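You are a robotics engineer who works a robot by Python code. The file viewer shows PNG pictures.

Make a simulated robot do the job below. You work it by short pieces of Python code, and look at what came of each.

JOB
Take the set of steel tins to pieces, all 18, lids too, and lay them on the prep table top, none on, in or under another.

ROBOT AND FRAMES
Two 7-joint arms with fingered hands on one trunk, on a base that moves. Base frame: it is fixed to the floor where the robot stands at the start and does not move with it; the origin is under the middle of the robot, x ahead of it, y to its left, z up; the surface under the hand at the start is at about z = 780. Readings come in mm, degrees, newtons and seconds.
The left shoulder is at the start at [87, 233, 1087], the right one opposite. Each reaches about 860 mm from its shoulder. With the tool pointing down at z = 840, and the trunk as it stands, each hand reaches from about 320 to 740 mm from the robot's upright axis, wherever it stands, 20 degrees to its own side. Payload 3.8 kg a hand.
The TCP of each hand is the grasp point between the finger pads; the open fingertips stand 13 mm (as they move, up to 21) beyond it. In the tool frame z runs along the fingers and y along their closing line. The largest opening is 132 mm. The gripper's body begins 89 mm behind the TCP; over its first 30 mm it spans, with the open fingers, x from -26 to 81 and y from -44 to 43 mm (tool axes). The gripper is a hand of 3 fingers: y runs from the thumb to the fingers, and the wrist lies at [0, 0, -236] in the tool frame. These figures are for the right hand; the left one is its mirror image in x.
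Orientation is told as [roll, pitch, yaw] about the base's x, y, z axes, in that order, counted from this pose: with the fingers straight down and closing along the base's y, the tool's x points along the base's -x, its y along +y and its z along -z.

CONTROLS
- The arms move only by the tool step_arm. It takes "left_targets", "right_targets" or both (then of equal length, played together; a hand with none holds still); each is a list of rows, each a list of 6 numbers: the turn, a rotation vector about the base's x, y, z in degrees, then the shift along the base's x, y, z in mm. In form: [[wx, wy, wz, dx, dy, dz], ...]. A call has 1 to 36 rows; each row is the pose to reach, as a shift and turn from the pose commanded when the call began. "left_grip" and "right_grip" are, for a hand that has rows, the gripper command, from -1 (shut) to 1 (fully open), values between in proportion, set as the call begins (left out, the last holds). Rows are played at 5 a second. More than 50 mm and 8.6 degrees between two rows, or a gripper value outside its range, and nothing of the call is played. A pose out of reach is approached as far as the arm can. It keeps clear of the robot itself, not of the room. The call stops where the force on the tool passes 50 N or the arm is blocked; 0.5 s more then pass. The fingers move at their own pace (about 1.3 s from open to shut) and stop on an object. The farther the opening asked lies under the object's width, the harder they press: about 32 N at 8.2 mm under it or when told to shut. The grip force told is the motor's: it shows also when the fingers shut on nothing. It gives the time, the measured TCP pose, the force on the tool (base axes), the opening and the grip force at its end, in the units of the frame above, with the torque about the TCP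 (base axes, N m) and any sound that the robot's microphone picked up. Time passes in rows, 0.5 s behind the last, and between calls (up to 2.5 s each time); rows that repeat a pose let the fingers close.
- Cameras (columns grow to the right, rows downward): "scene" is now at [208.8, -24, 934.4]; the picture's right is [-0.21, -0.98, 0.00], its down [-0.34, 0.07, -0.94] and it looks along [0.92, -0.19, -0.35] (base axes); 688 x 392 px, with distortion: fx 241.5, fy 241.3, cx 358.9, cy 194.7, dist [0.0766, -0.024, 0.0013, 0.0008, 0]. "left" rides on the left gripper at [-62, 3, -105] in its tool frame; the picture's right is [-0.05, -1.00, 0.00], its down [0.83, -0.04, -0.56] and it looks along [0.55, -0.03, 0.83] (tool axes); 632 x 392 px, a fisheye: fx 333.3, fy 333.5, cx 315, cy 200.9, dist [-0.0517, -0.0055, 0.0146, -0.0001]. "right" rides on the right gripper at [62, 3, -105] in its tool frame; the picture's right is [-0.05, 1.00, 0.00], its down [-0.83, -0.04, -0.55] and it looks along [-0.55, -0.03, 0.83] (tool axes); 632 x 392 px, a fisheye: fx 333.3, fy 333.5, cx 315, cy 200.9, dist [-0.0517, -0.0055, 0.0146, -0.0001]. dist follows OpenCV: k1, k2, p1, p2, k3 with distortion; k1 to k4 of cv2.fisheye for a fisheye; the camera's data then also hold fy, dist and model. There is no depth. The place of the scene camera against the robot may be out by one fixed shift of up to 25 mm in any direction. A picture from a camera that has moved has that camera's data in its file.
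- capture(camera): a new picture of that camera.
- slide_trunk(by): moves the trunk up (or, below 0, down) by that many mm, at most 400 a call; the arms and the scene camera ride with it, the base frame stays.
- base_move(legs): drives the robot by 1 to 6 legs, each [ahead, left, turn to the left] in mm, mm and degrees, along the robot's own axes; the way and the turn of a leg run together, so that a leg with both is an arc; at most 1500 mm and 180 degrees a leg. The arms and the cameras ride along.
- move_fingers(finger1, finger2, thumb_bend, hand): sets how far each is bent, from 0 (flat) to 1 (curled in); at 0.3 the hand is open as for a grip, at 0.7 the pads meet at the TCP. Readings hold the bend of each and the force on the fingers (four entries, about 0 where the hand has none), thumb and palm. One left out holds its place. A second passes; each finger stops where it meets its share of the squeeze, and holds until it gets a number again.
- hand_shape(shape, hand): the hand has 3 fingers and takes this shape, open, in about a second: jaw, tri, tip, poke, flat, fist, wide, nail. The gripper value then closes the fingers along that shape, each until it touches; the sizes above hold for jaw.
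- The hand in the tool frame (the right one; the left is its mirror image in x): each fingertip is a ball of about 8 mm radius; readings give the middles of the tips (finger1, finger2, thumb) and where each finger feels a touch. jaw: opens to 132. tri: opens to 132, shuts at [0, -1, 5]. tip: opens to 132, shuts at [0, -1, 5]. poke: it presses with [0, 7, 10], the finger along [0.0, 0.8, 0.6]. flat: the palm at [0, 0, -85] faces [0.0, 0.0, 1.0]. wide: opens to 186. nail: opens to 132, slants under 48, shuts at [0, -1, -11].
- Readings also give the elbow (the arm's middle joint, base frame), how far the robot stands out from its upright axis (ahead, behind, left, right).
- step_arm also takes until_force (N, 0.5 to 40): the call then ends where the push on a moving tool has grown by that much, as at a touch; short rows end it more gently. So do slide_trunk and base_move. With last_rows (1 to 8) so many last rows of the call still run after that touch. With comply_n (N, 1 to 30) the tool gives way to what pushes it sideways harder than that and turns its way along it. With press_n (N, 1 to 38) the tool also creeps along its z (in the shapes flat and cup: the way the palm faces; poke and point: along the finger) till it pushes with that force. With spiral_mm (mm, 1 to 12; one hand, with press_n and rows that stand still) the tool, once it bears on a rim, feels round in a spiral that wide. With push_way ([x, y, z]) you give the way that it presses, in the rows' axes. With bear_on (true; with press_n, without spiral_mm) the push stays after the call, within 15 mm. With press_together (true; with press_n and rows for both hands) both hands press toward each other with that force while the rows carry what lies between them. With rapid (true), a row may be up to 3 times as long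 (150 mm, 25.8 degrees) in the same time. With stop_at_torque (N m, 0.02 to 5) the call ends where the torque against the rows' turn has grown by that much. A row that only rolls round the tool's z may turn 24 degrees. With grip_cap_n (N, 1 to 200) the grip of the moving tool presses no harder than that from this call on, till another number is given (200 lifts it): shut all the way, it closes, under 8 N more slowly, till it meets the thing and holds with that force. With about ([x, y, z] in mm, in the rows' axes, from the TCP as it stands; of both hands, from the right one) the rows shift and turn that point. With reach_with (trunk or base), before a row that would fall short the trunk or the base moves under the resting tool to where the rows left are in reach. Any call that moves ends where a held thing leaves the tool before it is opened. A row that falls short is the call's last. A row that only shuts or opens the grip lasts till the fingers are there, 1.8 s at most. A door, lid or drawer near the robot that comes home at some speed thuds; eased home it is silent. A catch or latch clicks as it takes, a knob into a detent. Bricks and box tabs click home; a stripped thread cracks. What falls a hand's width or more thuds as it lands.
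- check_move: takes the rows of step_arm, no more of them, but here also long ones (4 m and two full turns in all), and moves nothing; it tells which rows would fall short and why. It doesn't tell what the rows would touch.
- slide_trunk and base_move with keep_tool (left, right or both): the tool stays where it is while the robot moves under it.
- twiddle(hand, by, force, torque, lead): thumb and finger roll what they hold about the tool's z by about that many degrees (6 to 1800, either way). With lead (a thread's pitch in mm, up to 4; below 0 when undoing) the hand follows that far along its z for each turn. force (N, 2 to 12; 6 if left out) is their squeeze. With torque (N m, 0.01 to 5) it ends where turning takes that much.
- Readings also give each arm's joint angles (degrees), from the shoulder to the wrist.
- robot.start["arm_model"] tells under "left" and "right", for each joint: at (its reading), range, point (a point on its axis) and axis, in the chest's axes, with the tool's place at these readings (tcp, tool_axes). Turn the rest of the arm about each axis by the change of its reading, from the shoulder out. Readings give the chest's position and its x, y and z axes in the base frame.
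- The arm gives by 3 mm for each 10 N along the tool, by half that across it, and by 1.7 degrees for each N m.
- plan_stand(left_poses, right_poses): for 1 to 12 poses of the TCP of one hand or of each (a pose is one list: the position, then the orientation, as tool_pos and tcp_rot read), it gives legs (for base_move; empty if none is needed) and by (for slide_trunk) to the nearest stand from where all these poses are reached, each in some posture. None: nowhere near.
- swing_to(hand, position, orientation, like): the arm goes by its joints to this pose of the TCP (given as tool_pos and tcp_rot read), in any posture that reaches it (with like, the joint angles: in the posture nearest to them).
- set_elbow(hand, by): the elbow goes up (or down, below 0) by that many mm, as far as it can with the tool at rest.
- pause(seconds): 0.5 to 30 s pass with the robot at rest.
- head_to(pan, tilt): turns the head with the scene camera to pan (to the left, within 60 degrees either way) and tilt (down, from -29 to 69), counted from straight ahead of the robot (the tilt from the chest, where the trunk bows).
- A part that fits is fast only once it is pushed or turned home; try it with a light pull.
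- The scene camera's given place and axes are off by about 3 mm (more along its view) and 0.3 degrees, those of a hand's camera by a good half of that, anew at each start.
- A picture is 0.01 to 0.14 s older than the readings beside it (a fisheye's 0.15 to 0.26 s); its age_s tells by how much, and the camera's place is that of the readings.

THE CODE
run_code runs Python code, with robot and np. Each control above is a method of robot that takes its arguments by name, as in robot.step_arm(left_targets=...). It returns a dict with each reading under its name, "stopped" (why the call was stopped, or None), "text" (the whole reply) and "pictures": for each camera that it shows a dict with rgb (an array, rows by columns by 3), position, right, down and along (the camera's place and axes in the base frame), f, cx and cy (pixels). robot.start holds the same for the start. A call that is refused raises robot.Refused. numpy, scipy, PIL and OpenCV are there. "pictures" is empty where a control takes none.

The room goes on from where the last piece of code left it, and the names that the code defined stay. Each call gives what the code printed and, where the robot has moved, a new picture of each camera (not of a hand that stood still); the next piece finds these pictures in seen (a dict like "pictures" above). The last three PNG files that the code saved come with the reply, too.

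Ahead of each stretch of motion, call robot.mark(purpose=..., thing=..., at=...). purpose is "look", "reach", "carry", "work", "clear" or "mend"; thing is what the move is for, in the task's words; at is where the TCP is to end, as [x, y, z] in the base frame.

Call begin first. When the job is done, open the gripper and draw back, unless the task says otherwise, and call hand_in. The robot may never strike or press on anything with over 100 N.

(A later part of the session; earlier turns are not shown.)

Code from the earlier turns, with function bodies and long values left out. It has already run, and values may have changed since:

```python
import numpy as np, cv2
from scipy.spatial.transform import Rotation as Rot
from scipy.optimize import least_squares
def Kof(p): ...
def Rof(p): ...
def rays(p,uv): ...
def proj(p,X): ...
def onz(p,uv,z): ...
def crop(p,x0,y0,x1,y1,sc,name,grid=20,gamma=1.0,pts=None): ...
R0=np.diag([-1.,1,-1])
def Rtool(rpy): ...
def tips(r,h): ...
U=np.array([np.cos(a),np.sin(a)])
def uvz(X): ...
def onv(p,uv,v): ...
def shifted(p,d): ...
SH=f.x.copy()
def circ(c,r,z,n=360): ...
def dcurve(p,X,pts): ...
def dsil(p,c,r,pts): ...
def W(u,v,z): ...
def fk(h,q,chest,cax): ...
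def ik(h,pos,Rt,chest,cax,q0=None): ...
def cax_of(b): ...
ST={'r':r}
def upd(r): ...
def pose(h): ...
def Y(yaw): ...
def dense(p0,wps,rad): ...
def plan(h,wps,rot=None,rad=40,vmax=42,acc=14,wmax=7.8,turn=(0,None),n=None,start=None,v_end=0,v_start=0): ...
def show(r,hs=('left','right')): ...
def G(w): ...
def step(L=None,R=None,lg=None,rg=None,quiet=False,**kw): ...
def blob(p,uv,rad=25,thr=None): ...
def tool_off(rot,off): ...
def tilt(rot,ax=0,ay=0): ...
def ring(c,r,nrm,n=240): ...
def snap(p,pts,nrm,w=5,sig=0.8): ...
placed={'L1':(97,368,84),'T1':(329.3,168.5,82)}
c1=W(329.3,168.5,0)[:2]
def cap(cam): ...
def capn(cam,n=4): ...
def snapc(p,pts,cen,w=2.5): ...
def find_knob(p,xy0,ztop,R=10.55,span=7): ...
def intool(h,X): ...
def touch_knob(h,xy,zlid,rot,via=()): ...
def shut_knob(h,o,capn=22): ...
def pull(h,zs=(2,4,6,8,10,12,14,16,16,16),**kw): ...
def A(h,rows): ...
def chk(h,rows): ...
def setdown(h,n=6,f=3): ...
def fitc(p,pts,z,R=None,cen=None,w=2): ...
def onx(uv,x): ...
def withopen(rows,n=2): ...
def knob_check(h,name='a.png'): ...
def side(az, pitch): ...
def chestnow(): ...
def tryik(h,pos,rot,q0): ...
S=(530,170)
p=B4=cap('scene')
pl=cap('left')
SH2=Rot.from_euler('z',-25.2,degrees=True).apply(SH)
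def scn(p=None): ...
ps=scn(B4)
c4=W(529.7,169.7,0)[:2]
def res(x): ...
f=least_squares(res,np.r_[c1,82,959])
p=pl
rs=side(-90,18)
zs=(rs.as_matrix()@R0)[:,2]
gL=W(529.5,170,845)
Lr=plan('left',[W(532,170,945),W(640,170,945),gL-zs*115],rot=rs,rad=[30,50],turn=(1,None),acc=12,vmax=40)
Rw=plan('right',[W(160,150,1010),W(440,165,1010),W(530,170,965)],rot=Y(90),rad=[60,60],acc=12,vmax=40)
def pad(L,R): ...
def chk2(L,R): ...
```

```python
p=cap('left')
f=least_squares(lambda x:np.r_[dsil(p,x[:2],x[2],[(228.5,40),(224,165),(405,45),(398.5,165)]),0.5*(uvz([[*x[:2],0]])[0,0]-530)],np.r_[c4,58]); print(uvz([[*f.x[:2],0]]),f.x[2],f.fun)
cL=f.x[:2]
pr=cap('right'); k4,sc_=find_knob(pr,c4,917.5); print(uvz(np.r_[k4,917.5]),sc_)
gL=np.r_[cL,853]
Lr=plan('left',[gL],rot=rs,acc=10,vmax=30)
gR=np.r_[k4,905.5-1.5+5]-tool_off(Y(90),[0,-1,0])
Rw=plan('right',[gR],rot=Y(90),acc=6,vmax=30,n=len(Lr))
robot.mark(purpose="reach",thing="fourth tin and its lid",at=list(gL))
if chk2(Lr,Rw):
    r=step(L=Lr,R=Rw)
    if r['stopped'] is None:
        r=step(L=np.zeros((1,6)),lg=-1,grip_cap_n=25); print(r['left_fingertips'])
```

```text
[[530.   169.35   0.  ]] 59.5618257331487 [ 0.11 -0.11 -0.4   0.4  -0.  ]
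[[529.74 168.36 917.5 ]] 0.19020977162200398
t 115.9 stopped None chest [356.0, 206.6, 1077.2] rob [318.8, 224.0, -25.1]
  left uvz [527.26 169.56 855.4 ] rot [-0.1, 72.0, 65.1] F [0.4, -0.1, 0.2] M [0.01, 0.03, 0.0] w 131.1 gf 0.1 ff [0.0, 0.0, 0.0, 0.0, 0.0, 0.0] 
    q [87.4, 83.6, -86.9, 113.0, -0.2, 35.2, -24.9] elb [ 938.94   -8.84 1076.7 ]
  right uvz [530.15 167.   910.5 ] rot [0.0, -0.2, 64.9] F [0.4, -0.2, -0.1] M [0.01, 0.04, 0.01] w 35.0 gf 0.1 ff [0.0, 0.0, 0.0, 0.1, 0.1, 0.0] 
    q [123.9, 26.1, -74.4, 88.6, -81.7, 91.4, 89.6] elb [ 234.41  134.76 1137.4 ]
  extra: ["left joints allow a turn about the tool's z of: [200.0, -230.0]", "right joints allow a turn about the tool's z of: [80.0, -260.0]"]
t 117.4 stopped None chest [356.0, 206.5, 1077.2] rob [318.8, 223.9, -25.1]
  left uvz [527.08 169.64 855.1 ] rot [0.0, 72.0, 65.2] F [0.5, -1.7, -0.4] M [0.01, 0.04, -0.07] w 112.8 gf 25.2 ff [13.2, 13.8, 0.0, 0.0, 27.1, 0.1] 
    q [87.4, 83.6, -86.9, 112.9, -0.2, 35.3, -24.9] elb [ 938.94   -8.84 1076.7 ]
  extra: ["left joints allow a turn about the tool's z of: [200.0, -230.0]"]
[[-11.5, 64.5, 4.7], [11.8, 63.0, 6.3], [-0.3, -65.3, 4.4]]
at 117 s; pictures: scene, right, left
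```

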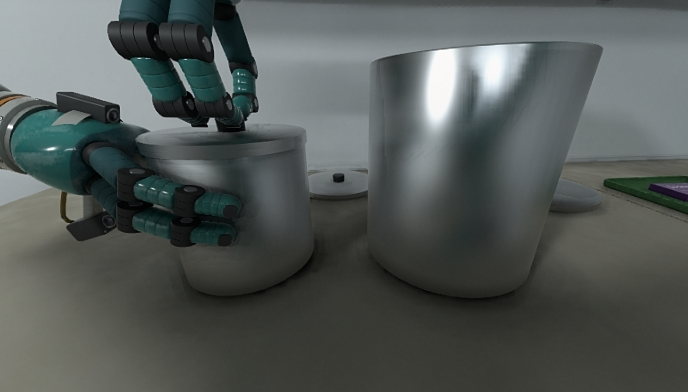

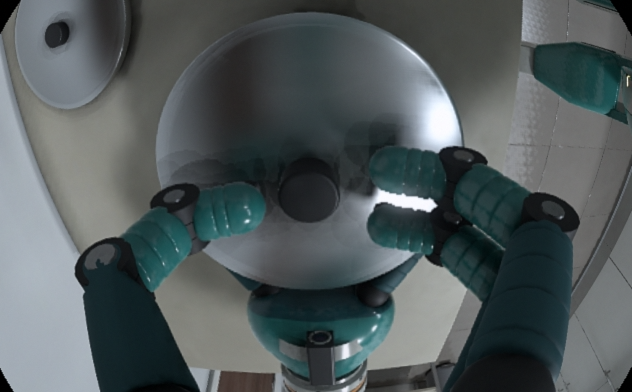

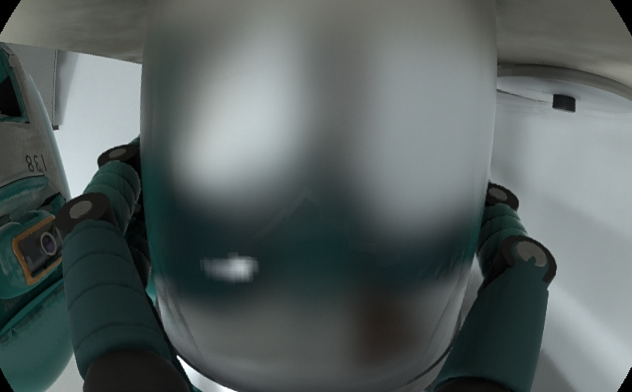

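```python
robot.mark(purpose="work",thing="lid of the fourth tin",at=[*k4,922])
r=step(R=np.array([[0,0,0,0,0,-z] for z in (2.5,5,7.5,10,12)],float),until_force=2)
o=knob_check('right')
if np.abs(o).max()<5:
    r=shut_knob('right',o,24)
    r=pull('right',zs=(2,4,6,8,10,12,14,16,18,18)); show(r,['left'])
```

```text
t 118.7 stopped stopped in row 4 (right hand): the force on the tool changed by as much as was asked; the commanded pose now lies on the row's line, as far along as the tool got chest [356.0, 206.6, 1077.2] rob [318.8, 224.0, -25.1]
  right uvz [530.07 168.02 904.4 ] rot [0.0, -0.2, 64.9] F [0.2, 0.0, 1.6] M [0.0, 0.03, -0.05] w 35.3 gf 0.0 ff [0.4, 0.4, 0.1, 0.0, 0.0, 0.1] 
    q [123.3, 26.0, -74.8, 88.9, -82.2, 90.9, 89.7] elb [ 232.69  133.91 1129.7 ]
  extra: ["right joints allow a turn about the tool's z of: [80.0, -260.0]", "stopped in row 4 (right hand): the force on the tool changed by as much as was asked; the commanded pose now lies on the row's line, as far along as the tool got"]
knob off [-2.1  -3.69] score 0.19762874246680492 px [304.25 210.54]
t 120.6 stopped None chest [355.9, 206.7, 1077.2] rob [318.8, 223.9, -25.1]
  right uvz [531.43 169.27 903.6 ] rot [0.2, -0.1, 64.9] F [-2.1, 1.0, 2.9] M [0.02, 0.13, 0.06] w 12.7 gf 24.0 ff [11.5, 8.2, 0.1, 0.0, 16.6, 0.0] 
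    q [123.3, 25.5, -74.8, 87.4, -82.1, 91.0, 88.8] elb [ 234.14  135.11 1133.  ]
  extra: ["right joints allow a turn about the tool's z of: [80.0, -260.0]"]
[[11.6, 13.7, -10.9], [-12.2, 12.5, -10.9], [-0.1, -17.6, -12.8]] [914.53 914.56 916.34]
t 123.1 stopped None chest [356.2, 206.6, 1077.2] rob [318.8, 223.9, -25.1]
  right uvz [531.24 171.23 920.3 ] rot [0.0, 0.3, 64.8] F [-0.8, 0.4, -0.3] M [0.01, -0.01, 0.02] w 11.4 gf 24.1 ff [12.2, 10.5, 0.0, 0.0, 21.3, 0.1] 
    q [124.8, 25.5, -73.9, 86.5, -80.9, 92.6, 88.5] elb [ 236.82  131.87 1141.1 ]
  extra: ["right joints allow a turn about the tool's z of: [80.0, -260.0]", 'heard: pop']
[[12.5, 13.8, -10.6], [-12.2, 12.5, -10.9], [0.2, -16.5, -13.8]]
t 123.1 stopped None chest [356.2, 206.6, 1077.2] rob [318.8, 223.9, -25.1]
  left uvz [527.2  169.91 855.1 ] rot [0.0, 72.0, 65.2] F [1.1, -0.4, 0.3] M [-0.03, -0.02, -0.03] w 112.3 gf 24.8 ff [13.1, 13.5, 0.0, 0.0, 27.8, 0.0] 
    q [87.4, 83.6, -86.9, 112.9, -0.2, 35.2, -24.9] elb [ 938.94   -8.84 1076.7 ]
  extra: ["right joints allow a turn about the tool's z of: [80.0, -260.0]", 'heard: pop']
at 123 s; pictures: scene, right, a.png
```

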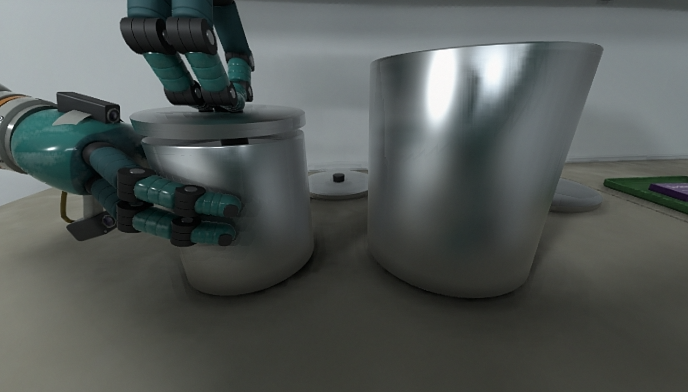

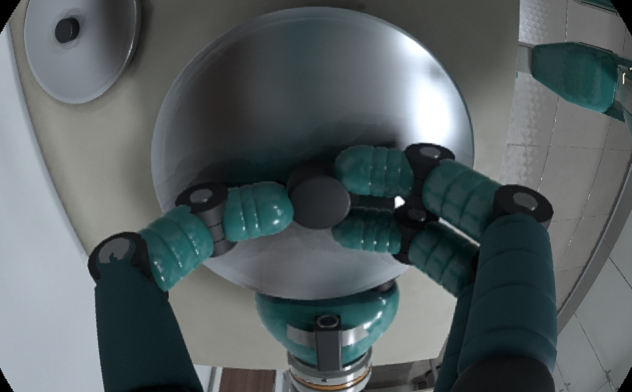

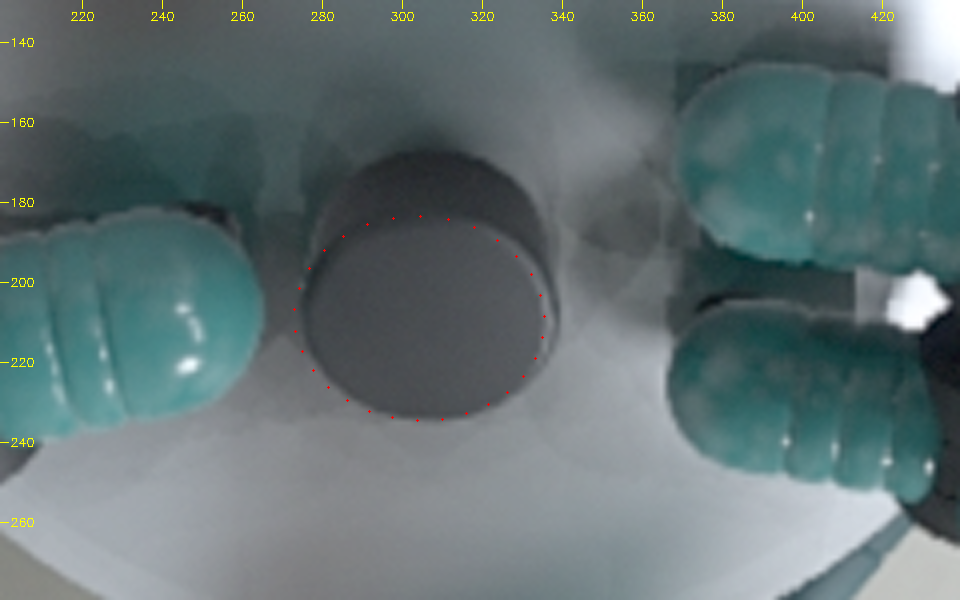

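```python
def lid_to(name,thing,u,v,rad_,yaw=90):
    tp,tr=pose('right'); u0,v0,z0=uvz(tp)[0]; g=W(u,v,788)
    vv=min(v,178); um=min(u,230-rad_)
    rows=plan('right',[W(u0-5,v0,1000),W(um+12,(vv+v0)/2,1000),W(um,vv,880),g+[0,0,45],g+[0,0,6]],rot=Y(yaw),rad=[40,70,40,20],acc=15,vmax=46)
    q=uvz(tp+rows[:,3:]); gap=np.hypot(q[:,0]-330,q[:,1]-170)-82-rad_; cl=np.maximum(gap,q[:,2]-9-960)
    print(len(rows),'min clearance to T1',cl.min().round(1)); assert cl.min()>10
    assert chk('right',rows)
    robot.mark(purpose="carry",thing=thing,at=list(g))
    r=step(R=rows,grip_cap_n=16,quiet=True)
    if r['stopped'] is not None: show(r); return False
    r=setdown('right')
    if 'force on the tool changed' not in str(r['stopped']): return False
    placed[name]=(*uvz(r['right_tool_pos'])[0,:2],rad_); return True
def back_to_station(thing,zend,w=32,xy=None,yaw=90):
    tp,tr=pose('right'); u0,v0,z0=uvz(tp)[0]; xy=S if xy is None else xy
    robot.mark(purpose="clear",thing=thing,at=list(tp))
    r=step(R=np.zeros((1,6)),rg=G(36),quiet=True)
    rows=plan('right',[W(u0,v0,835),W(min(u0+45,175),min(v0,178)*.5+85,1005),W(xy[0]-25,xy[1],1005),W(*xy,zend)],rot=Y(yaw),rad=[25,80,60],acc=15,vmax=46)
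    q=uvz(tp+rows[:,3:]); gap=np.hypot(q[:,0]-330,q[:,1]-170)-82-35; cl=np.maximum(gap,q[:,2]-3-960)
    print(len(rows),'min clearance to T1',cl.min().round(1)); assert cl.min()>10
    assert chk('right',rows)
    robot.mark(purpose="reach",thing="next tin's lid",at=list(W(*xy,zend)))
    return step(R=rows,rg=G(w))
if lid_to('L4',"lid of the fourth tin",78,205,61):
    r=back_to_station("lid of the fourth tin",935)
    p=B5=cap('right'); crop(p,160,0,480,270,4,'a.png',grid=20,gamma=0.6)
```

```text
21 min clearance to T1 31.0
t 128.8 stopped stopped in row 3 (right hand): the force on the tool changed by as much as was asked; the commanded pose now lies on the row's line, as far along as the tool got chest [353.8, 206.9, 1082.9] rob [318.9, 223.9, -25.1]
  right uvz [ 77.07 206.69 794.6 ] rot [-0.5, 0.0, 65.3] F [-0.4, 0.0, 3.2] M [-0.05, -0.13, -0.02] w 12.4 gf 16.7 ff [9.5, 7.9, 0.1, 0.0, 22.4, 0.1] 
    q [85.6, 88.4, -69.2, 108.0, -89.4, 75.4, 40.6] elb [ -88.56  -30.43 1103.8 ]
  extra: ["right joints allow a turn about the tool's z of: [130.0, -210.0]", "stopped in row 3 (right hand): the force on the tool changed by as much as was asked; the commanded pose now lies on the row's line, as far along as the tool got"]
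19 min clearance to T1 38.6
t 135.4 stopped None chest [354.7, 207.5, 1084.0] rob [318.8, 223.9, -25.1]
  right uvz [529.   168.08 935.1 ] rot [0.7, 0.0, 64.9] F [0.2, 0.6, 0.7] M [-0.03, 0.0, 0.02] w 31.0 gf 0.1 ff [0.0, 0.0, 0.0, 0.1, 0.0, 0.0] 
    q [122.6, 25.2, -70.7, 86.4, -81.9, 95.2, 88.6] elb [ 236.26  135.88 1140.3 ]
  extra: ["right joints allow a turn about the tool's z of: [80.0, -260.0]"]
at 135 s; pictures: scene, right, a.png
```

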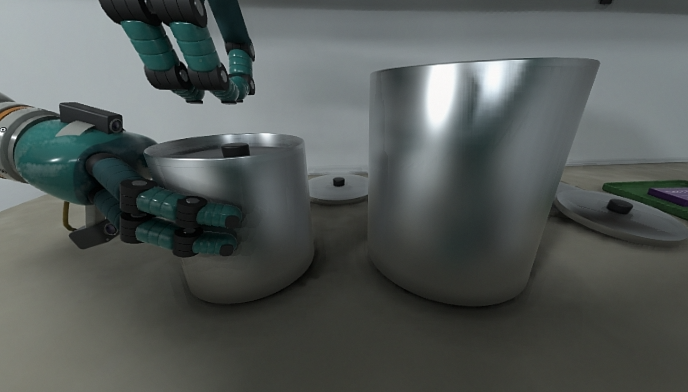

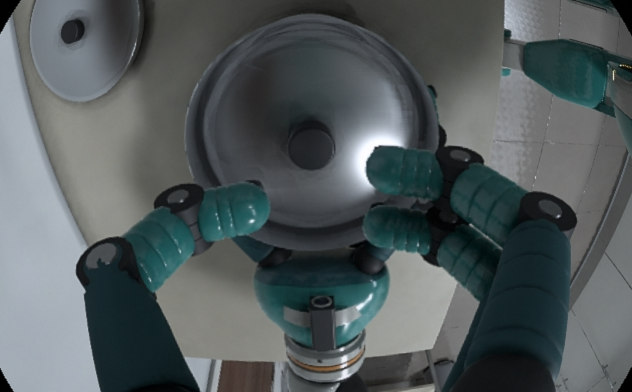

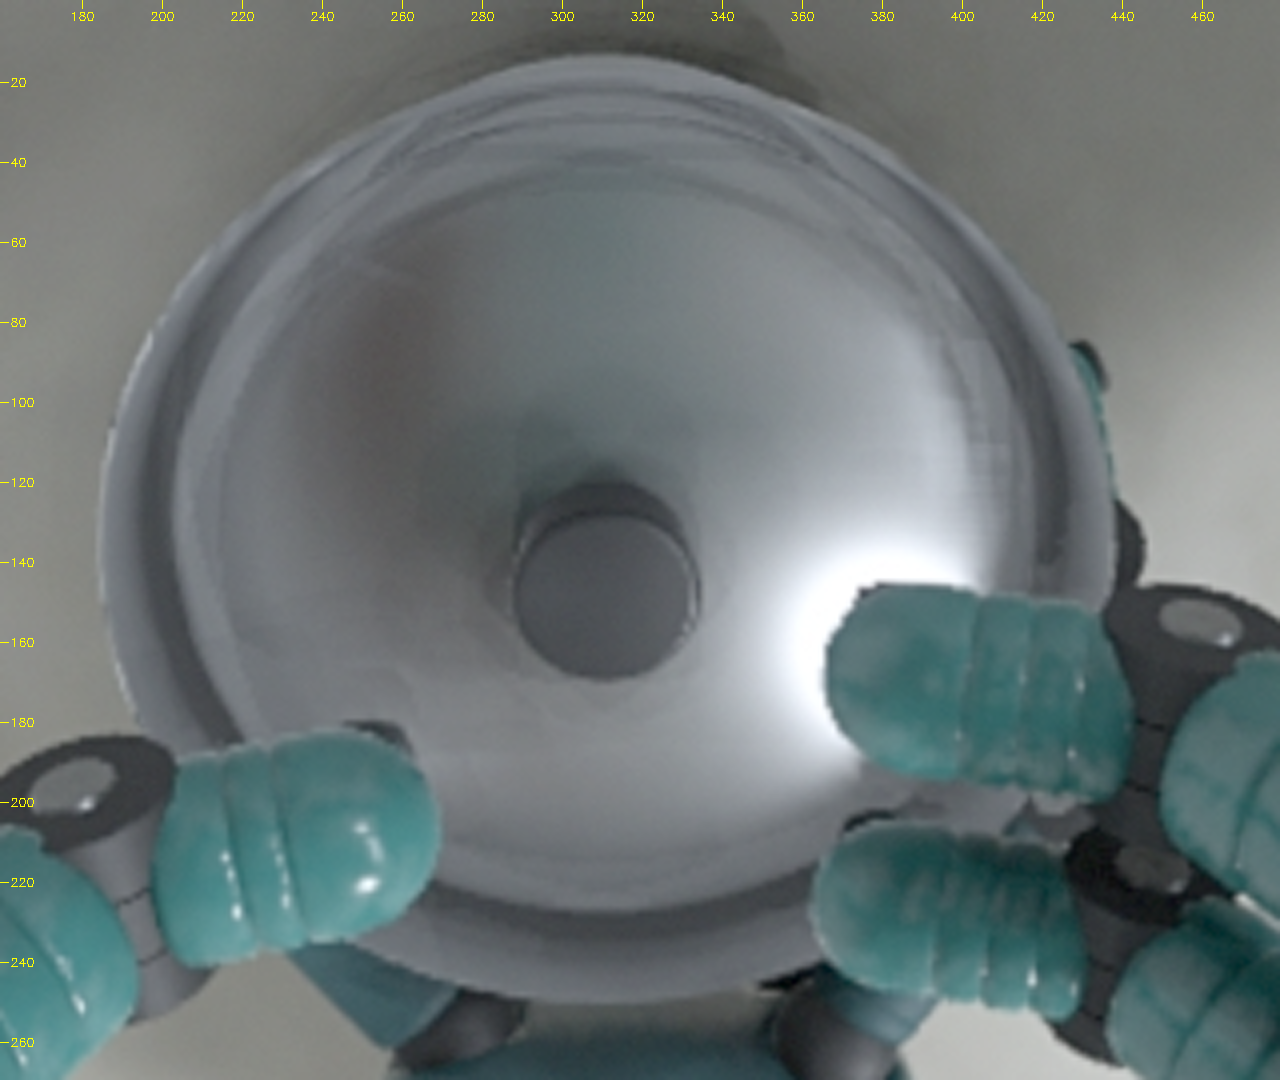

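```python
print('rim4'); fitc(p,[(184,135),(197,82),(240,38),(312,13),(380,36),(425,82),(438.5,135),(315,250.5),(270,244),(193,180)],903.5,w=1.5)
print('knob'); kk=fitc(p,[(287.3,148),(334.5,148),(311,169.5),(311,126.5)],900,R=10.55,w=0)
for z in (885,888,891): print('lid5'); fitc(p,[(203,130),(215,85),(255,44),(310,28.5),(365,43),(405,85),(418.5,135),(312,227.5),(275,221),(355,219),(218,180)],z,w=1.5)
k5,sc_=find_knob(p,c4,900); print(uvz(np.r_[k5,900]),sc_)
print(ST['r']['right_fingertips'])
```

```text
rim4
  uvz [531.09 168.15 903.5 ] R 59.9 res 0.97
knob
  uvz [529.31 168.13 905.01] R 10.6 res 0.09
lid5
  uvz [533.41 168.49 885.  ] R 56.0 res 0.33
lid5
  uvz [532.14 168.41 888.  ] R 55.0 res 0.33
lid5
  uvz [530.86 168.34 891.  ] R 53.9 res 0.33
[[532.85 168.89 900.  ]] 0.19152751382957345
[[11.7, 24.1, -10.5], [-11.4, 24.1, -10.9], [0.5, -24.8, -12.3]]
at 135 s; pictures: none, as the robot has not moved
```

```python
k5=W(531,168.6,0)[:2]
robot.mark(purpose="reach",thing="fifth tin",at=[*k5,889])
r=touch_knob('right',k5,890.5,Y(90))
o=knob_check('right')
if np.abs(o).max()<4.5 and r['right_tool_pos'][2]<893:
    r=shut_knob('right',o,24)
    robot.mark(purpose="carry",thing="fifth tin",at=[*k5,905])
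    r=pull('right',zs=(2,4,7,10,13,16,17))
```

```text
t 138.1 stopped stopped in row 4 (right hand): the force on the tool changed by as much as was asked; the commanded pose now lies on the row's line, as far along as the tool got chest [354.7, 207.6, 1083.9] rob [318.8, 223.9, -25.1]
  right uvz [531.88 169.06 888.  ] rot [0.3, 0.3, 64.8] F [0.0, 1.0, 0.5] M [0.05, 0.0, 0.01] w 31.2 gf 0.1 ff [0.1, 0.7, 0.0, 0.0, 0.0, 0.1] 
    q [119.0, 24.1, -73.6, 87.7, -86.0, 91.6, 89.5] elb [ 234.53  135.25 1115.2 ]
  extra: ["right joints allow a turn about the tool's z of: [80.0, -260.0]", "stopped in row 4 (right hand): the force on the tool changed by as much as was asked; the commanded pose now lies on the row's line, as far along as the tool got"]
knob off [ 0.83 -2.73] score 0.1955033300676971 px [307.17 203.37]
t 139.8 stopped None chest [354.5, 207.6, 1084.0] rob [318.9, 223.9, -25.1]
  right uvz [530.97 171.36 888.2 ] rot [0.4, 0.1, 64.7] F [-0.4, 0.1, 4.0] M [0.04, 0.17, 0.03] w 13.0 gf 23.9 ff [11.4, 10.4, 0.1, 0.1, 19.2, 0.0] 
    q [118.8, 24.1, -73.7, 87.2, -85.9, 91.6, 88.8] elb [ 238.35  134.91 1115.3 ]
  extra: ["right joints allow a turn about the tool's z of: [80.0, -260.0]"]
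[[11.5, 14.0, -10.8], [-11.6, 12.7, -11.1], [-0.4, -17.3, -12.3]] [899.12 899.37 900.38]
t 141.6 stopped None chest [355.0, 207.5, 1083.9] rob [318.8, 223.9, -25.1]
  right uvz [530.74 171.35 903.6 ] rot [0.4, 0.3, 64.8] F [-1.2, -0.4, -6.1] M [0.03, 0.08, -0.01] w 11.6 gf 24.1 ff [10.8, 10.0, 0.0, 0.0, 17.0, 0.0] 
    q [120.2, 24.5, -72.7, 86.9, -84.7, 92.8, 88.7] elb [ 236.56  134.64 1123.8 ]
  extra: ["right joints allow a turn about the tool's z of: [80.0, -260.0]"]
[[12.0, 14.3, -10.1], [-12.2, 12.6, -9.7], [-0.2, -16.4, -11.8]]
at 142 s; pictures: scene, right, a.png
```

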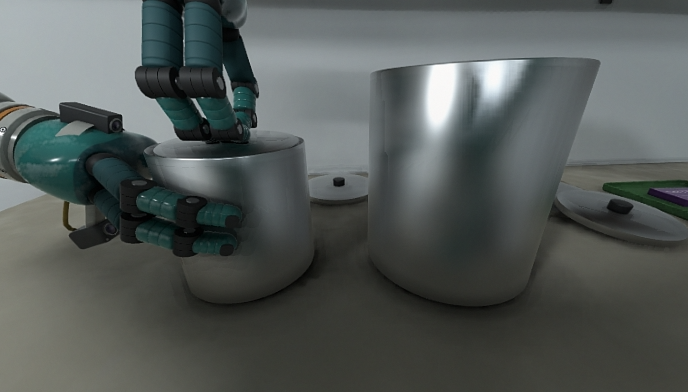

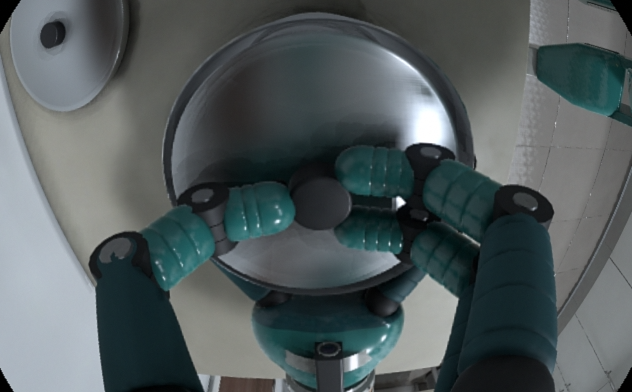

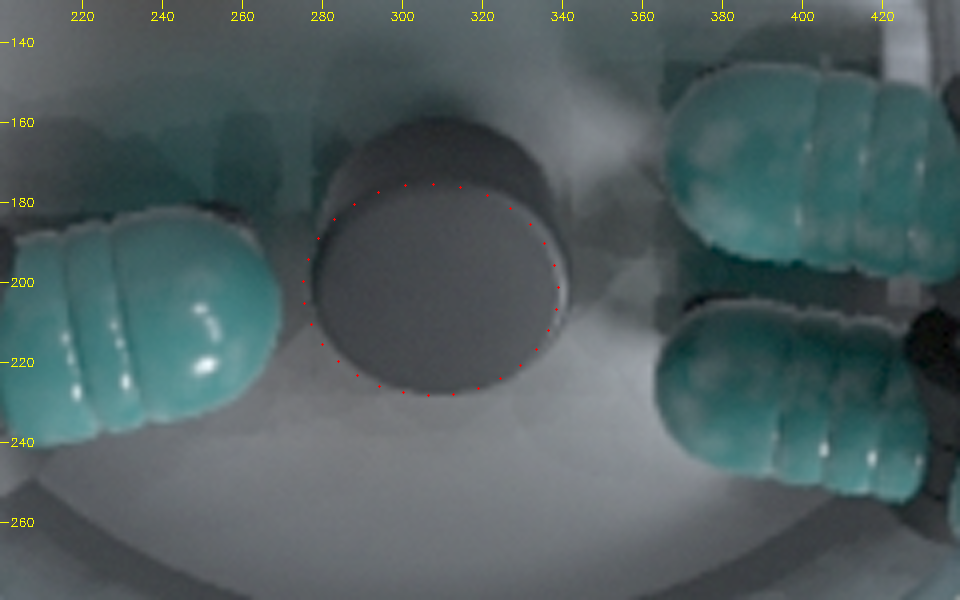

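```python
tpR,trR=pose('right'); tpL,trL=pose('left')
Rup=plan('right',[np.r_[tpR[:2],1036]],acc=8,vmax=32,v_start=6)
def yawed(rot,d): return Rot.from_euler('z',d,degrees=True)*rot
gL=W(862,388,tpL[2]+5)
Lr=plan('left',[tpL+[0,0,14]+np.r_[U*8,0],W(700,215,tpL[2]+22),gL+[0,0,18],gL],rot=yawed(trL,62),rad=[10,100,15],turn=(1,3),acc=12,vmax=40)
print(len(Rup),len(Lr))
print(chk('right',Rup))
q=ST['r']['left_joint angles']
for row in Lr[::3]: q=tryik('left',tpL+row[3:],Rot.from_rotvec(np.radians(row[:3]))*trL,q)
print(robot.check_move(left_targets=np.r_[np.zeros((len(Rup),6)),Lr].tolist(),right_targets=np.r_[Rup,np.repeat(Rup[-1:],len(Lr),0)].tolist())['text'])
```

```text
8 16
True
left [530.07 169.87 859.96] err 0.0 q [ 87.  83. -87. 113.  -0.  35. -25.] elb [ 942.  -10. 1083.] wr [755. 169. 933.]
left [590.03 184.87 871.76] err 0.0 q [ 83.  92. -85. 114.   6.  36. -29.] elb [ 965.  -52. 1104.] wr [812. 150. 945.]
left [690.65 224.01 876.03] err 0.0 q [ 77. 102. -85. 110.  21.  37. -39.] elb [ 978.  -97. 1129.] wr [893. 126. 949.]
left [774.08 294.11 877.56] err 0.0 q [ 75. 101. -83. 100.  34.  33. -41.] elb [ 979.  -97. 1127.] wr [939. 141. 951.]
left [845.94 370.85 878.  ] err 0.0 q [ 75.  96. -80.  89.  43.  24. -42.] elb [ 974.  -76. 1109.] wr [961. 178. 951.]
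left [862.  388.  860.1] err 0.0 q [ 73.  93. -79.  84.  46.  24. -44.] elb [ 971.  -64. 1092.] wr [967. 189. 933.]
every row is in reach
left fingertips at the last pose, as now bent (base frame): [[1047.0, 295.0, 847.0], [1052.0, 290.0, 870.0], [1152.0, 370.0, 858.0]]
right fingertips at the last pose, as now bent (base frame): [[743.0, 121.0, 1046.0], [754.0, 143.0, 1046.0], [775.0, 119.0, 1048.0]]
at 142 s; pictures: scene
```

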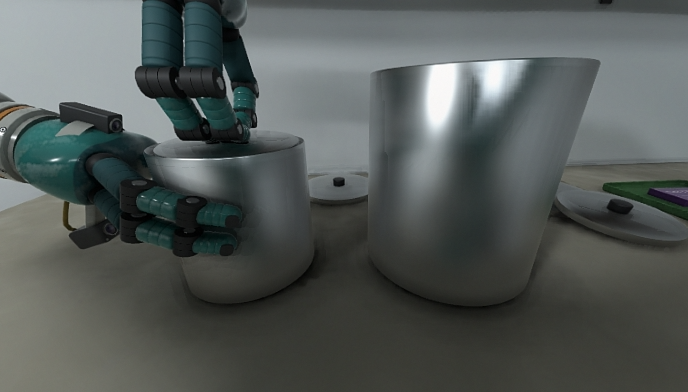

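```python
Rup=plan('right',[np.r_[tpR[:2],1042]],acc=8,vmax=32,v_start=6)
robot.mark(purpose="carry",thing="fifth tin",at=[*tpR[:2],1042])
r=step(R=Rup,grip_cap_n=24)
if r['stopped'] is None and r['right_contact_force'][2]<-4:
    gR=W(*S,780+107-1.5+7)
    Rd=np.r_[np.zeros((6,6)),plan('right',[gR],acc=7,vmax=30)]
    if chk2(Lr,Rd):
        robot.mark(purpose="carry",thing="fourth tin",at=list(gL))
        r=step(L=Lr,R=Rd)
```

```text
t 143.5 stopped None chest [353.7, 207.4, 1086.4] rob [318.8, 223.9, -25.1]
  right uvz [ 530.91  171.72 1041.1 ] rot [0.4, 0.3, 64.8] F [-0.7, 0.0, -6.4] M [0.01, 0.0, -0.01] w 11.6 gf 24.0 ff [12.2, 11.9, 0.0, 0.0, 18.4, 0.0] 
    q [133.5, 25.7, -67.8, 77.7, -73.1, 102.2, 84.5] elb [ 245.16  114.96 1207.9 ]
  extra: ["right joints allow a turn about the tool's z of: [90.0, -250.0]"]
t 147.2 stopped None chest [352.1, 207.5, 1092.0] rob [318.8, 224.0, -25.1]
  left uvz [861.91 388.66 859.6 ] rot [-0.7, 71.8, 126.4] F [0.0, 0.6, -1.7] M [0.04, -0.03, 0.03] w 112.3 gf 25.8 ff [13.5, 12.7, 0.0, 0.0, 26.3, 0.0] 
    q [67.8, 90.8, -73.2, 82.1, 41.1, 23.4, -41.5] elb [ 970.7   -64.48 1089.7 ]
  right uvz [530.69 170.05 891.7 ] rot [0.3, 0.3, 64.8] F [-0.1, -0.6, -6.1] M [0.01, 0.01, 0.04] w 11.6 gf 24.0 ff [12.4, 11.5, 0.0, 0.1, 18.6, 0.1] 
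    q [119.6, 24.5, -76.3, 87.4, -84.3, 89.1, 88.7] elb [ 235.65  131.97 1131.6 ]
  extra: ["left joints allow a turn about the tool's z of: [210.0, -230.0]", "right joints allow a turn about the tool's z of: [80.0, -260.0]"]
at 147 s; pictures: scene, right, left
```

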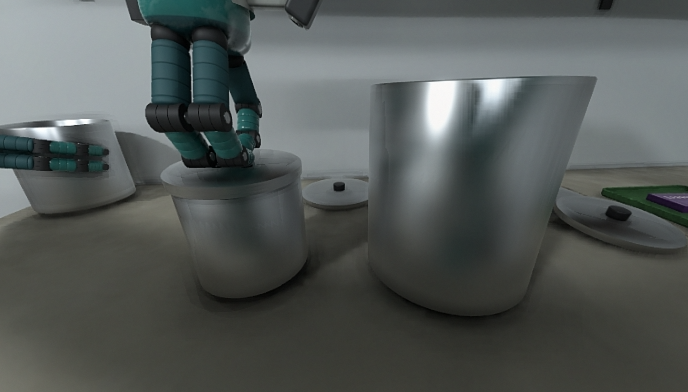

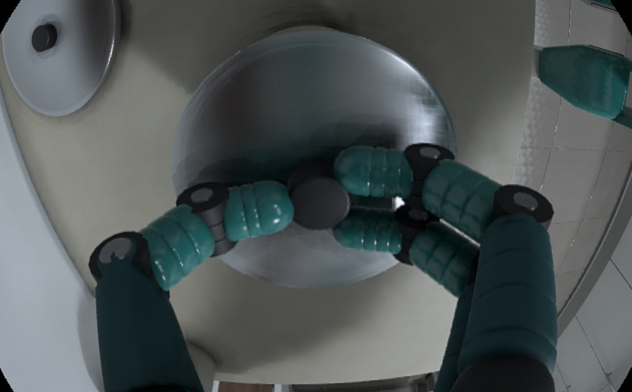

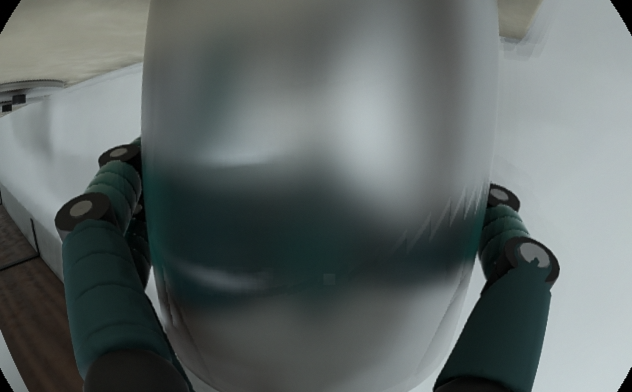

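```python
dn=lambda zs:np.array([[0,0,0,0,0,-z] for z in zs],float)
r=step(L=dn((2,4,5,5.5,5.5)),R=dn((2.5,5,7,8,8)))
```

```text
t 148.6 stopped None chest [351.8, 207.4, 1092.1] rob [318.9, 223.9, -25.1]
  left uvz [861.97 387.85 855.  ] rot [0.1, 72.1, 127.3] F [-0.2, 0.8, 1.2] M [-0.02, 0.02, 0.01] w 112.3 gf 24.9 ff [13.5, 12.9, 0.1, 0.1, 26.2, 0.0] 
    q [67.2, 90.2, -73.0, 81.4, 41.3, 23.8, -41.7] elb [ 968.2   -64.63 1082.9 ]
  right uvz [531.01 169.79 886.  ] rot [0.4, 0.3, 64.8] F [1.7, 0.1, -0.9] M [0.02, 0.05, 0.01] w 11.9 gf 24.0 ff [13.4, 12.5, 0.1, 0.0, 22.7, 0.0] 
    q [119.0, 24.4, -76.7, 87.5, -84.8, 88.6, 88.7] elb [ 233.4   132.58 1130.3 ]
  extra: ["left joints allow a turn about the tool's z of: [200.0, -230.0]", "right joints allow a turn about the tool's z of: [80.0, -260.0]"]
at 149 s; pictures: scene, right, left
```

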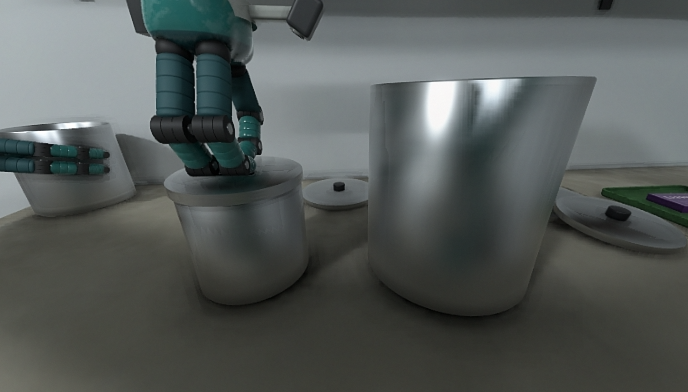

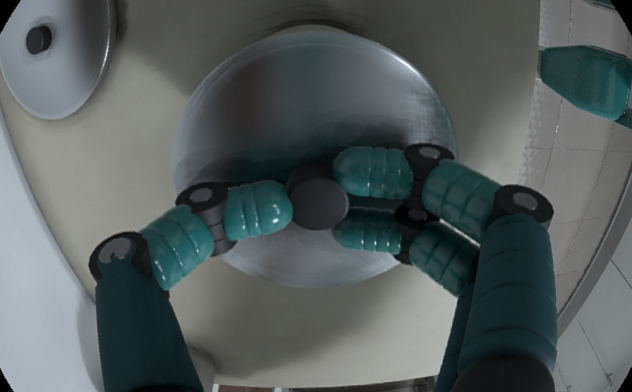

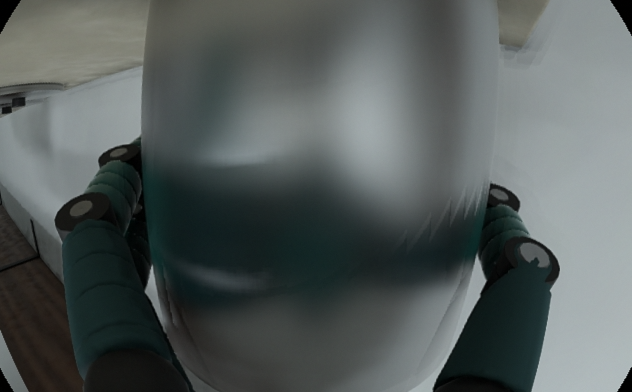

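```python
placed['T4']=(862,388,59)
def handpts(h,shape,yt):
    if shape=='jaw':
        ch=[(yt,5),(np.interp(yt,[8,33,74],[24,44,68]),np.interp(yt,[8,33,74],[-12,-17,-21])),(np.interp(yt,[8,33,74],[44,53,57.4]),-49),(30,-88)]
    else: ch=[(yt,-11),(yt+20,-22),(51+(yt-13)*.6,-49),(30,-88)]
    P=[]
    for x,sg,ex in ((12,1,0),(-12,1,0),(0,-1,2 if yt<25 else 0)):
        for i in range(3):
            for t in np.linspace(0,1,6):
                y,z=(1-t)*np.array(ch[i])+t*np.array(ch[i+1]); P.append([x,sg*(y+ex),z,8.3+(i+t)*.8])
        for i in (1,2):
            for dx in (-4,4): P.append([x+dx,sg*(ch[i][0]+ex),ch[i][1],9+.3*i])
    m=1 if h=='right' else -1
    for x in (-14,0,14):
        for y in (-30,-15,0,15,30):
            for z in (-99,-115,-130): P.append([x,y,z,14])
    for z in (-105,-120,-135): P.append([-m*35,0,z,9])
    for x in (54,70):
        for y in (-9,9):
            for z in (-100,-110): P.append([m*x,y,z,12.5])
    for z in (-160,-185,-210): P.append([0,0,z,38])
    P.append([0,0,-236,50])
    return np.array(P)
def handw(h,shape,yt,pos,rot):
    P=handpts(h,shape,yt); return np.c_[np.array(pos)+P[:,:3]@(rot.as_matrix()@R0).T,P[:,3]]
def hh(a,b): return (np.linalg.norm(a[:,None,:3]-b[None,:,:3],axis=2)-a[:,None,3]-b[None,:,3]).min()
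def clr_things(a,skip=()):
    H=dict(T1=179,T2=160,T3=142,T4=124,T5=106,T6=87,T7=69,T8=51,T9=33); out=[((a[:,2]-a[:,3]-780).min(),'table')]
    q=uvz(a[:,:3])
    for k,(u,v,r_) in placed.items():
        if k in skip: continue
        for rr,hgt in ([(r_,H[k])] if k[0]=='T' else [(r_,11),(11,23)]):
            dx=np.hypot(q[:,0]-u,q[:,1]-v)-rr; dz=q[:,2]-780-hgt
            out.append(((np.hypot(np.maximum(dx,0),np.maximum(dz,0))+np.minimum(np.maximum(dx,dz),0)-a[:,3]).min(),k))
    out.append(((475-q[:,1]-a[:,3]).min(),'wall'))
    out.append(((np.hypot(np.maximum(258-q[:,1],0),np.maximum(1200-q[:,2],0))-a[:,3]).min(),'shelf'))
    return min(out)
def sweep(h,shape,yt,rows,skip=(),start=None):
    tp,tr=pose(h) if start is None else start
    res_=[(*clr_things(handw(h,shape,yt,tp+r_[3:],Rot.from_rotvec(np.radians(r_[:3]))*tr),skip),i) for i,r_ in enumerate(rows)]
    return [(round(float(a),1),b,c_) for a,b,c_ in sorted(res_)[:3]]
for nm,rt,ht,zg,pit in (('T5',52,107,842,24),('T6',44.3,88.5,830,27),('T7',36.7,70,816,32),('T8',29,52,802,38)):
    a=handw('left','jaw',rt+8,W(*S,zg),side(-90,pit)); b=handw('right','nail',13,W(*S,780+ht-1.5),Y(90))
    print(nm,'hand-hand',round(hh(a,b),1),'env',clr_things(a))
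rs5=side(-90,24); z5=(rs5.as_matrix()@R0)[:,2]
tpL,trL=pose('left'); zl=(trL.as_matrix()@R0)[:,2]
gL=np.r_[pose('right')[0][:2],842]
Lr=plan('left',[tpL-zl*95,gL-z5*140,gL],rot=rs5,rad=[25,45],turn=(1,2),acc=13,vmax=42)
print(len(Lr),sweep('left','jaw',74,Lr)); print(uvz(tpL+Lr[:,3:]).round(0).tolist())
```

```text
T5 hand-hand 25.6 env (np.float64(26.2254822725979), 'table')
T6 hand-hand 18.6 env (np.float64(20.528593280768973), 'table')
T7 hand-hand 12.2 env (np.float64(14.87382652495694), 'table')
T8 hand-hand 6.4 env (np.float64(1.1655635800910886), 'table')
19 [(1.3, 'T4', 7), (2.9, 'T4', 0), (4.1, 'T4', 6)]
[[865.0, 383.0, 857.0], [872.0, 368.0, 862.0], [885.0, 344.0, 871.0], [896.0, 321.0, 879.0], [894.0, 305.0, 884.0], [877.0, 293.0, 886.0], [850.0, 277.0, 887.0], [821.0, 261.0, 889.0], [793.0, 245.0, 891.0], [764.0, 229.0, 893.0], [736.0, 213.0, 894.0], [707.0, 197.0, 896.0], [678.0, 182.0, 896.0], [647.0, 173.0, 891.0], [615.0, 170.0, 879.0], [579.0, 170.0, 864.0], [553.0, 170.0, 852.0], [536.0, 170.0, 844.0], [531.0, 170.0, 842.0]]
at 149 s; pictures: none, as the robot has not moved
```

```python
Lr=plan('left',[tpL-zl*135,gL-z5*140,gL],rot=rs5,rad=[35,45],turn=(1,2),acc=13,vmax=42)
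print(len(Lr),sweep('left','jaw',74,Lr[3:]))
if chk('left',Lr) and sweep('left','jaw',74,Lr[3:])[0][0]>8:
    robot.mark(purpose="clear",thing="fourth tin",at=list(tpL))
    r=step(L=np.zeros((1,6)),lg=1,quiet=True)
    robot.mark(purpose="reach",thing="fifth tin",at=list(gL))
    r=step(L=Lr,lg=1)
    if r['stopped'] is None:
        r=step(L=np.zeros((1,6)),lg=-1,grip_cap_n=25); print(r['left_fingertips']); show(r,['right'])
```

```text
19 [(26.2, 'table', 15), (27.3, 'T4', 5), (27.9, 'T4', 4)]
t 154.0 stopped None chest [352.2, 207.7, 1092.6] rob [318.8, 223.9, -25.1]
  left uvz [532.57 169.84 841.1 ] rot [-0.3, 65.9, 64.7] F [0.5, -0.2, 0.4] M [0.02, -0.05, 0.01] w 130.8 gf 0.0 ff [0.0, 0.1, 0.1, 0.0, 0.0, 0.0] 
    q [72.9, 80.0, -70.5, 111.4, -24.0, 34.9, -5.0] elb [ 943.7  -21.1 1055.9]
  extra: ["left joints allow a turn about the tool's z of: [200.0, -230.0]"]
t 156.3 stopped None chest [352.1, 207.7, 1092.6] rob [318.8, 223.9, -25.1]
  left uvz [532.85 169.71 840.9 ] rot [-0.4, 65.9, 64.7] F [-0.9, -0.3, -0.2] M [0.0, -0.03, 0.03] w 97.9 gf 25.0 ff [11.8, 12.0, 0.0, 0.0, 22.9, 0.0] 
    q [72.8, 80.1, -70.5, 111.4, -24.0, 34.8, -5.0] elb [ 943.7  -21.1 1055.9]
  extra: ["left joints allow a turn about the tool's z of: [200.0, -230.0]"]
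[[-12.6, 56.9, 4.8], [11.8, 56.6, 5.5], [0.3, -57.0, 5.3]]
t 156.3 stopped None chest [352.1, 207.7, 1092.6] rob [318.8, 223.9, -25.1]
  right uvz [530.35 169.33 885.2 ] rot [0.4, 0.3, 64.7] F [1.0, 0.3, -3.1] M [-0.01, 0.08, -0.02] w 12.2 gf 24.0 ff [14.2, 13.0, 0.1, 0.0, 21.4, 0.0] 
    q [118.5, 24.2, -76.4, 87.4, -85.2, 88.9, 88.6] elb [ 234.86  130.03 1129.2 ]
  extra: ["left joints allow a turn about the tool's z of: [200.0, -230.0]"]
at 156 s; pictures: scene, left
```

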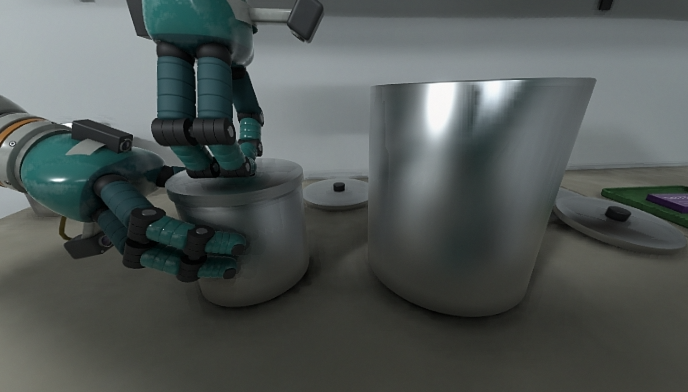

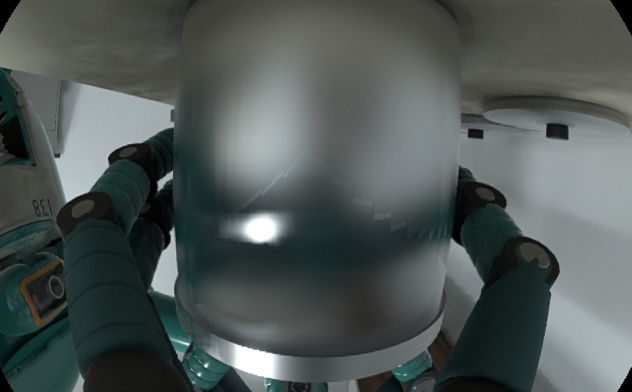

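```python
def lid_to(name,thing,u,v,rad_,yaw=90):
    tp,tr=pose('right'); u0,v0,z0=uvz(tp)[0]; g=W(u,v,788)
    vv=min(v,178); um=min(u,222-rad_)
    rows=plan('right',[W(u0-5,v0,1000),W(um+12,(vv+v0)/2,1000),W(um,vv,880),g+[0,0,45],g+[0,0,8]],rot=Y(yaw),rad=[40,70,40,20],acc=15,vmax=46)
    q=uvz(tp+rows[:,3:]); gap=np.hypot(q[:,0]-330,q[:,1]-170)-82-rad_; cl=np.maximum(gap,q[:,2]-9-960)
    sw=sweep('right','nail',13,rows[3:-1]); print(len(rows),'min clearance to T1',cl.min().round(1),sw); assert cl.min()>10 and sw[0][0]>8
    assert chk('right',rows)
    robot.mark(purpose="carry",thing=thing,at=list(g))
    r=step(R=rows,grip_cap_n=12,quiet=True)
    if r['stopped'] is not None: show(r); return False
    dz=r['right_tool_pos'][2]-788.5
    r=step(R=dn(np.array([.35,.65,.9,1])*dz))
    if abs(r['right_contact_force'][2])>12: return False
    placed[name]=(*uvz(r['right_tool_pos'])[0,:2],rad_); return True
robot.mark(purpose="work",thing="lid of the fifth tin",at=list(pose('right')[0]+[0,0,18]))
r=pull('right',zs=(2,4,6,8,10,12,15,18,20)); 
if 'pop' in r['text'] and r['stopped'] is None:
    if lid_to('L5',"lid of the fifth tin",72,72,54):
        r=back_to_station("lid of the fifth tin",915,w=29,xy=(531,170))
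        p=B6=cap('right'); crop(p,160,0,480,270,4,'a.png',grid=20,gamma=0.6); print(r['right_fingertips'])
```

```text
t 158.5 stopped None chest [352.0, 207.7, 1092.6] rob [318.8, 223.9, -25.1]
  right uvz [530.51 170.14 906.3 ] rot [0.3, 0.3, 64.7] F [0.5, 0.3, -0.4] M [-0.02, -0.01, 0.02] w 12.0 gf 24.0 ff [13.0, 12.6, 0.0, 0.0, 19.8, 0.0] 
    q [120.2, 24.6, -75.0, 87.1, -83.6, 90.5, 88.5] elb [ 234.44  128.9  1138.  ]
  extra: ["right joints allow a turn about the tool's z of: [80.0, -260.0]", 'heard: pop']
[[12.6, 13.5, -11.3], [-12.4, 11.4, -10.8], [0.2, -17.3, -12.0]]
21 min clearance to T1 30.9 [(26.1, 'table', 16), (38.0, 'shelf', 0), (40.8, 'shelf', 1)]
t 163.8 stopped None chest [352.1, 207.0, 1090.8] rob [318.8, 223.9, -25.1]
  right uvz [ 71.44  72.28 789.2 ] rot [-0.4, 0.0, 65.3] F [-0.1, -0.6, -1.0] M [-0.04, -0.01, 0.01] w 12.6 gf 12.2 ff [6.1, 5.0, 0.1, 0.1, 11.0, 0.0] 
    q [79.7, 106.7, -76.4, 134.4, -95.0, 62.8, 50.0] elb [-112.76 -122.08 1162.3 ]
  extra: ["right joints allow a turn about the tool's z of: [120.0, -220.0]"]
20 min clearance to T1 41.4
t 170.0 stopped None chest [351.8, 208.8, 1092.5] rob [318.8, 223.9, -25.1]
  right uvz [532.38 168.71 913.2 ] rot [0.1, -0.2, 65.3] F [-0.1, -0.8, -0.7] M [-0.01, 0.0, -0.03] w 27.7 gf 0.0 ff [0.1, 0.0, 0.1, 0.0, 0.0, 0.0] 
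    q [119.2, 24.5, -72.5, 87.3, -84.8, 92.4, 88.4] elb [ 232.81  132.97 1132.5 ]
  extra: ["right joints allow a turn about the tool's z of: [80.0, -260.0]"]
[[11.5, 22.1, -10.3], [-12.1, 22.1, -11.0], [0.9, -22.4, -12.1]]
at 170 s; pictures: scene, right, a.png
```

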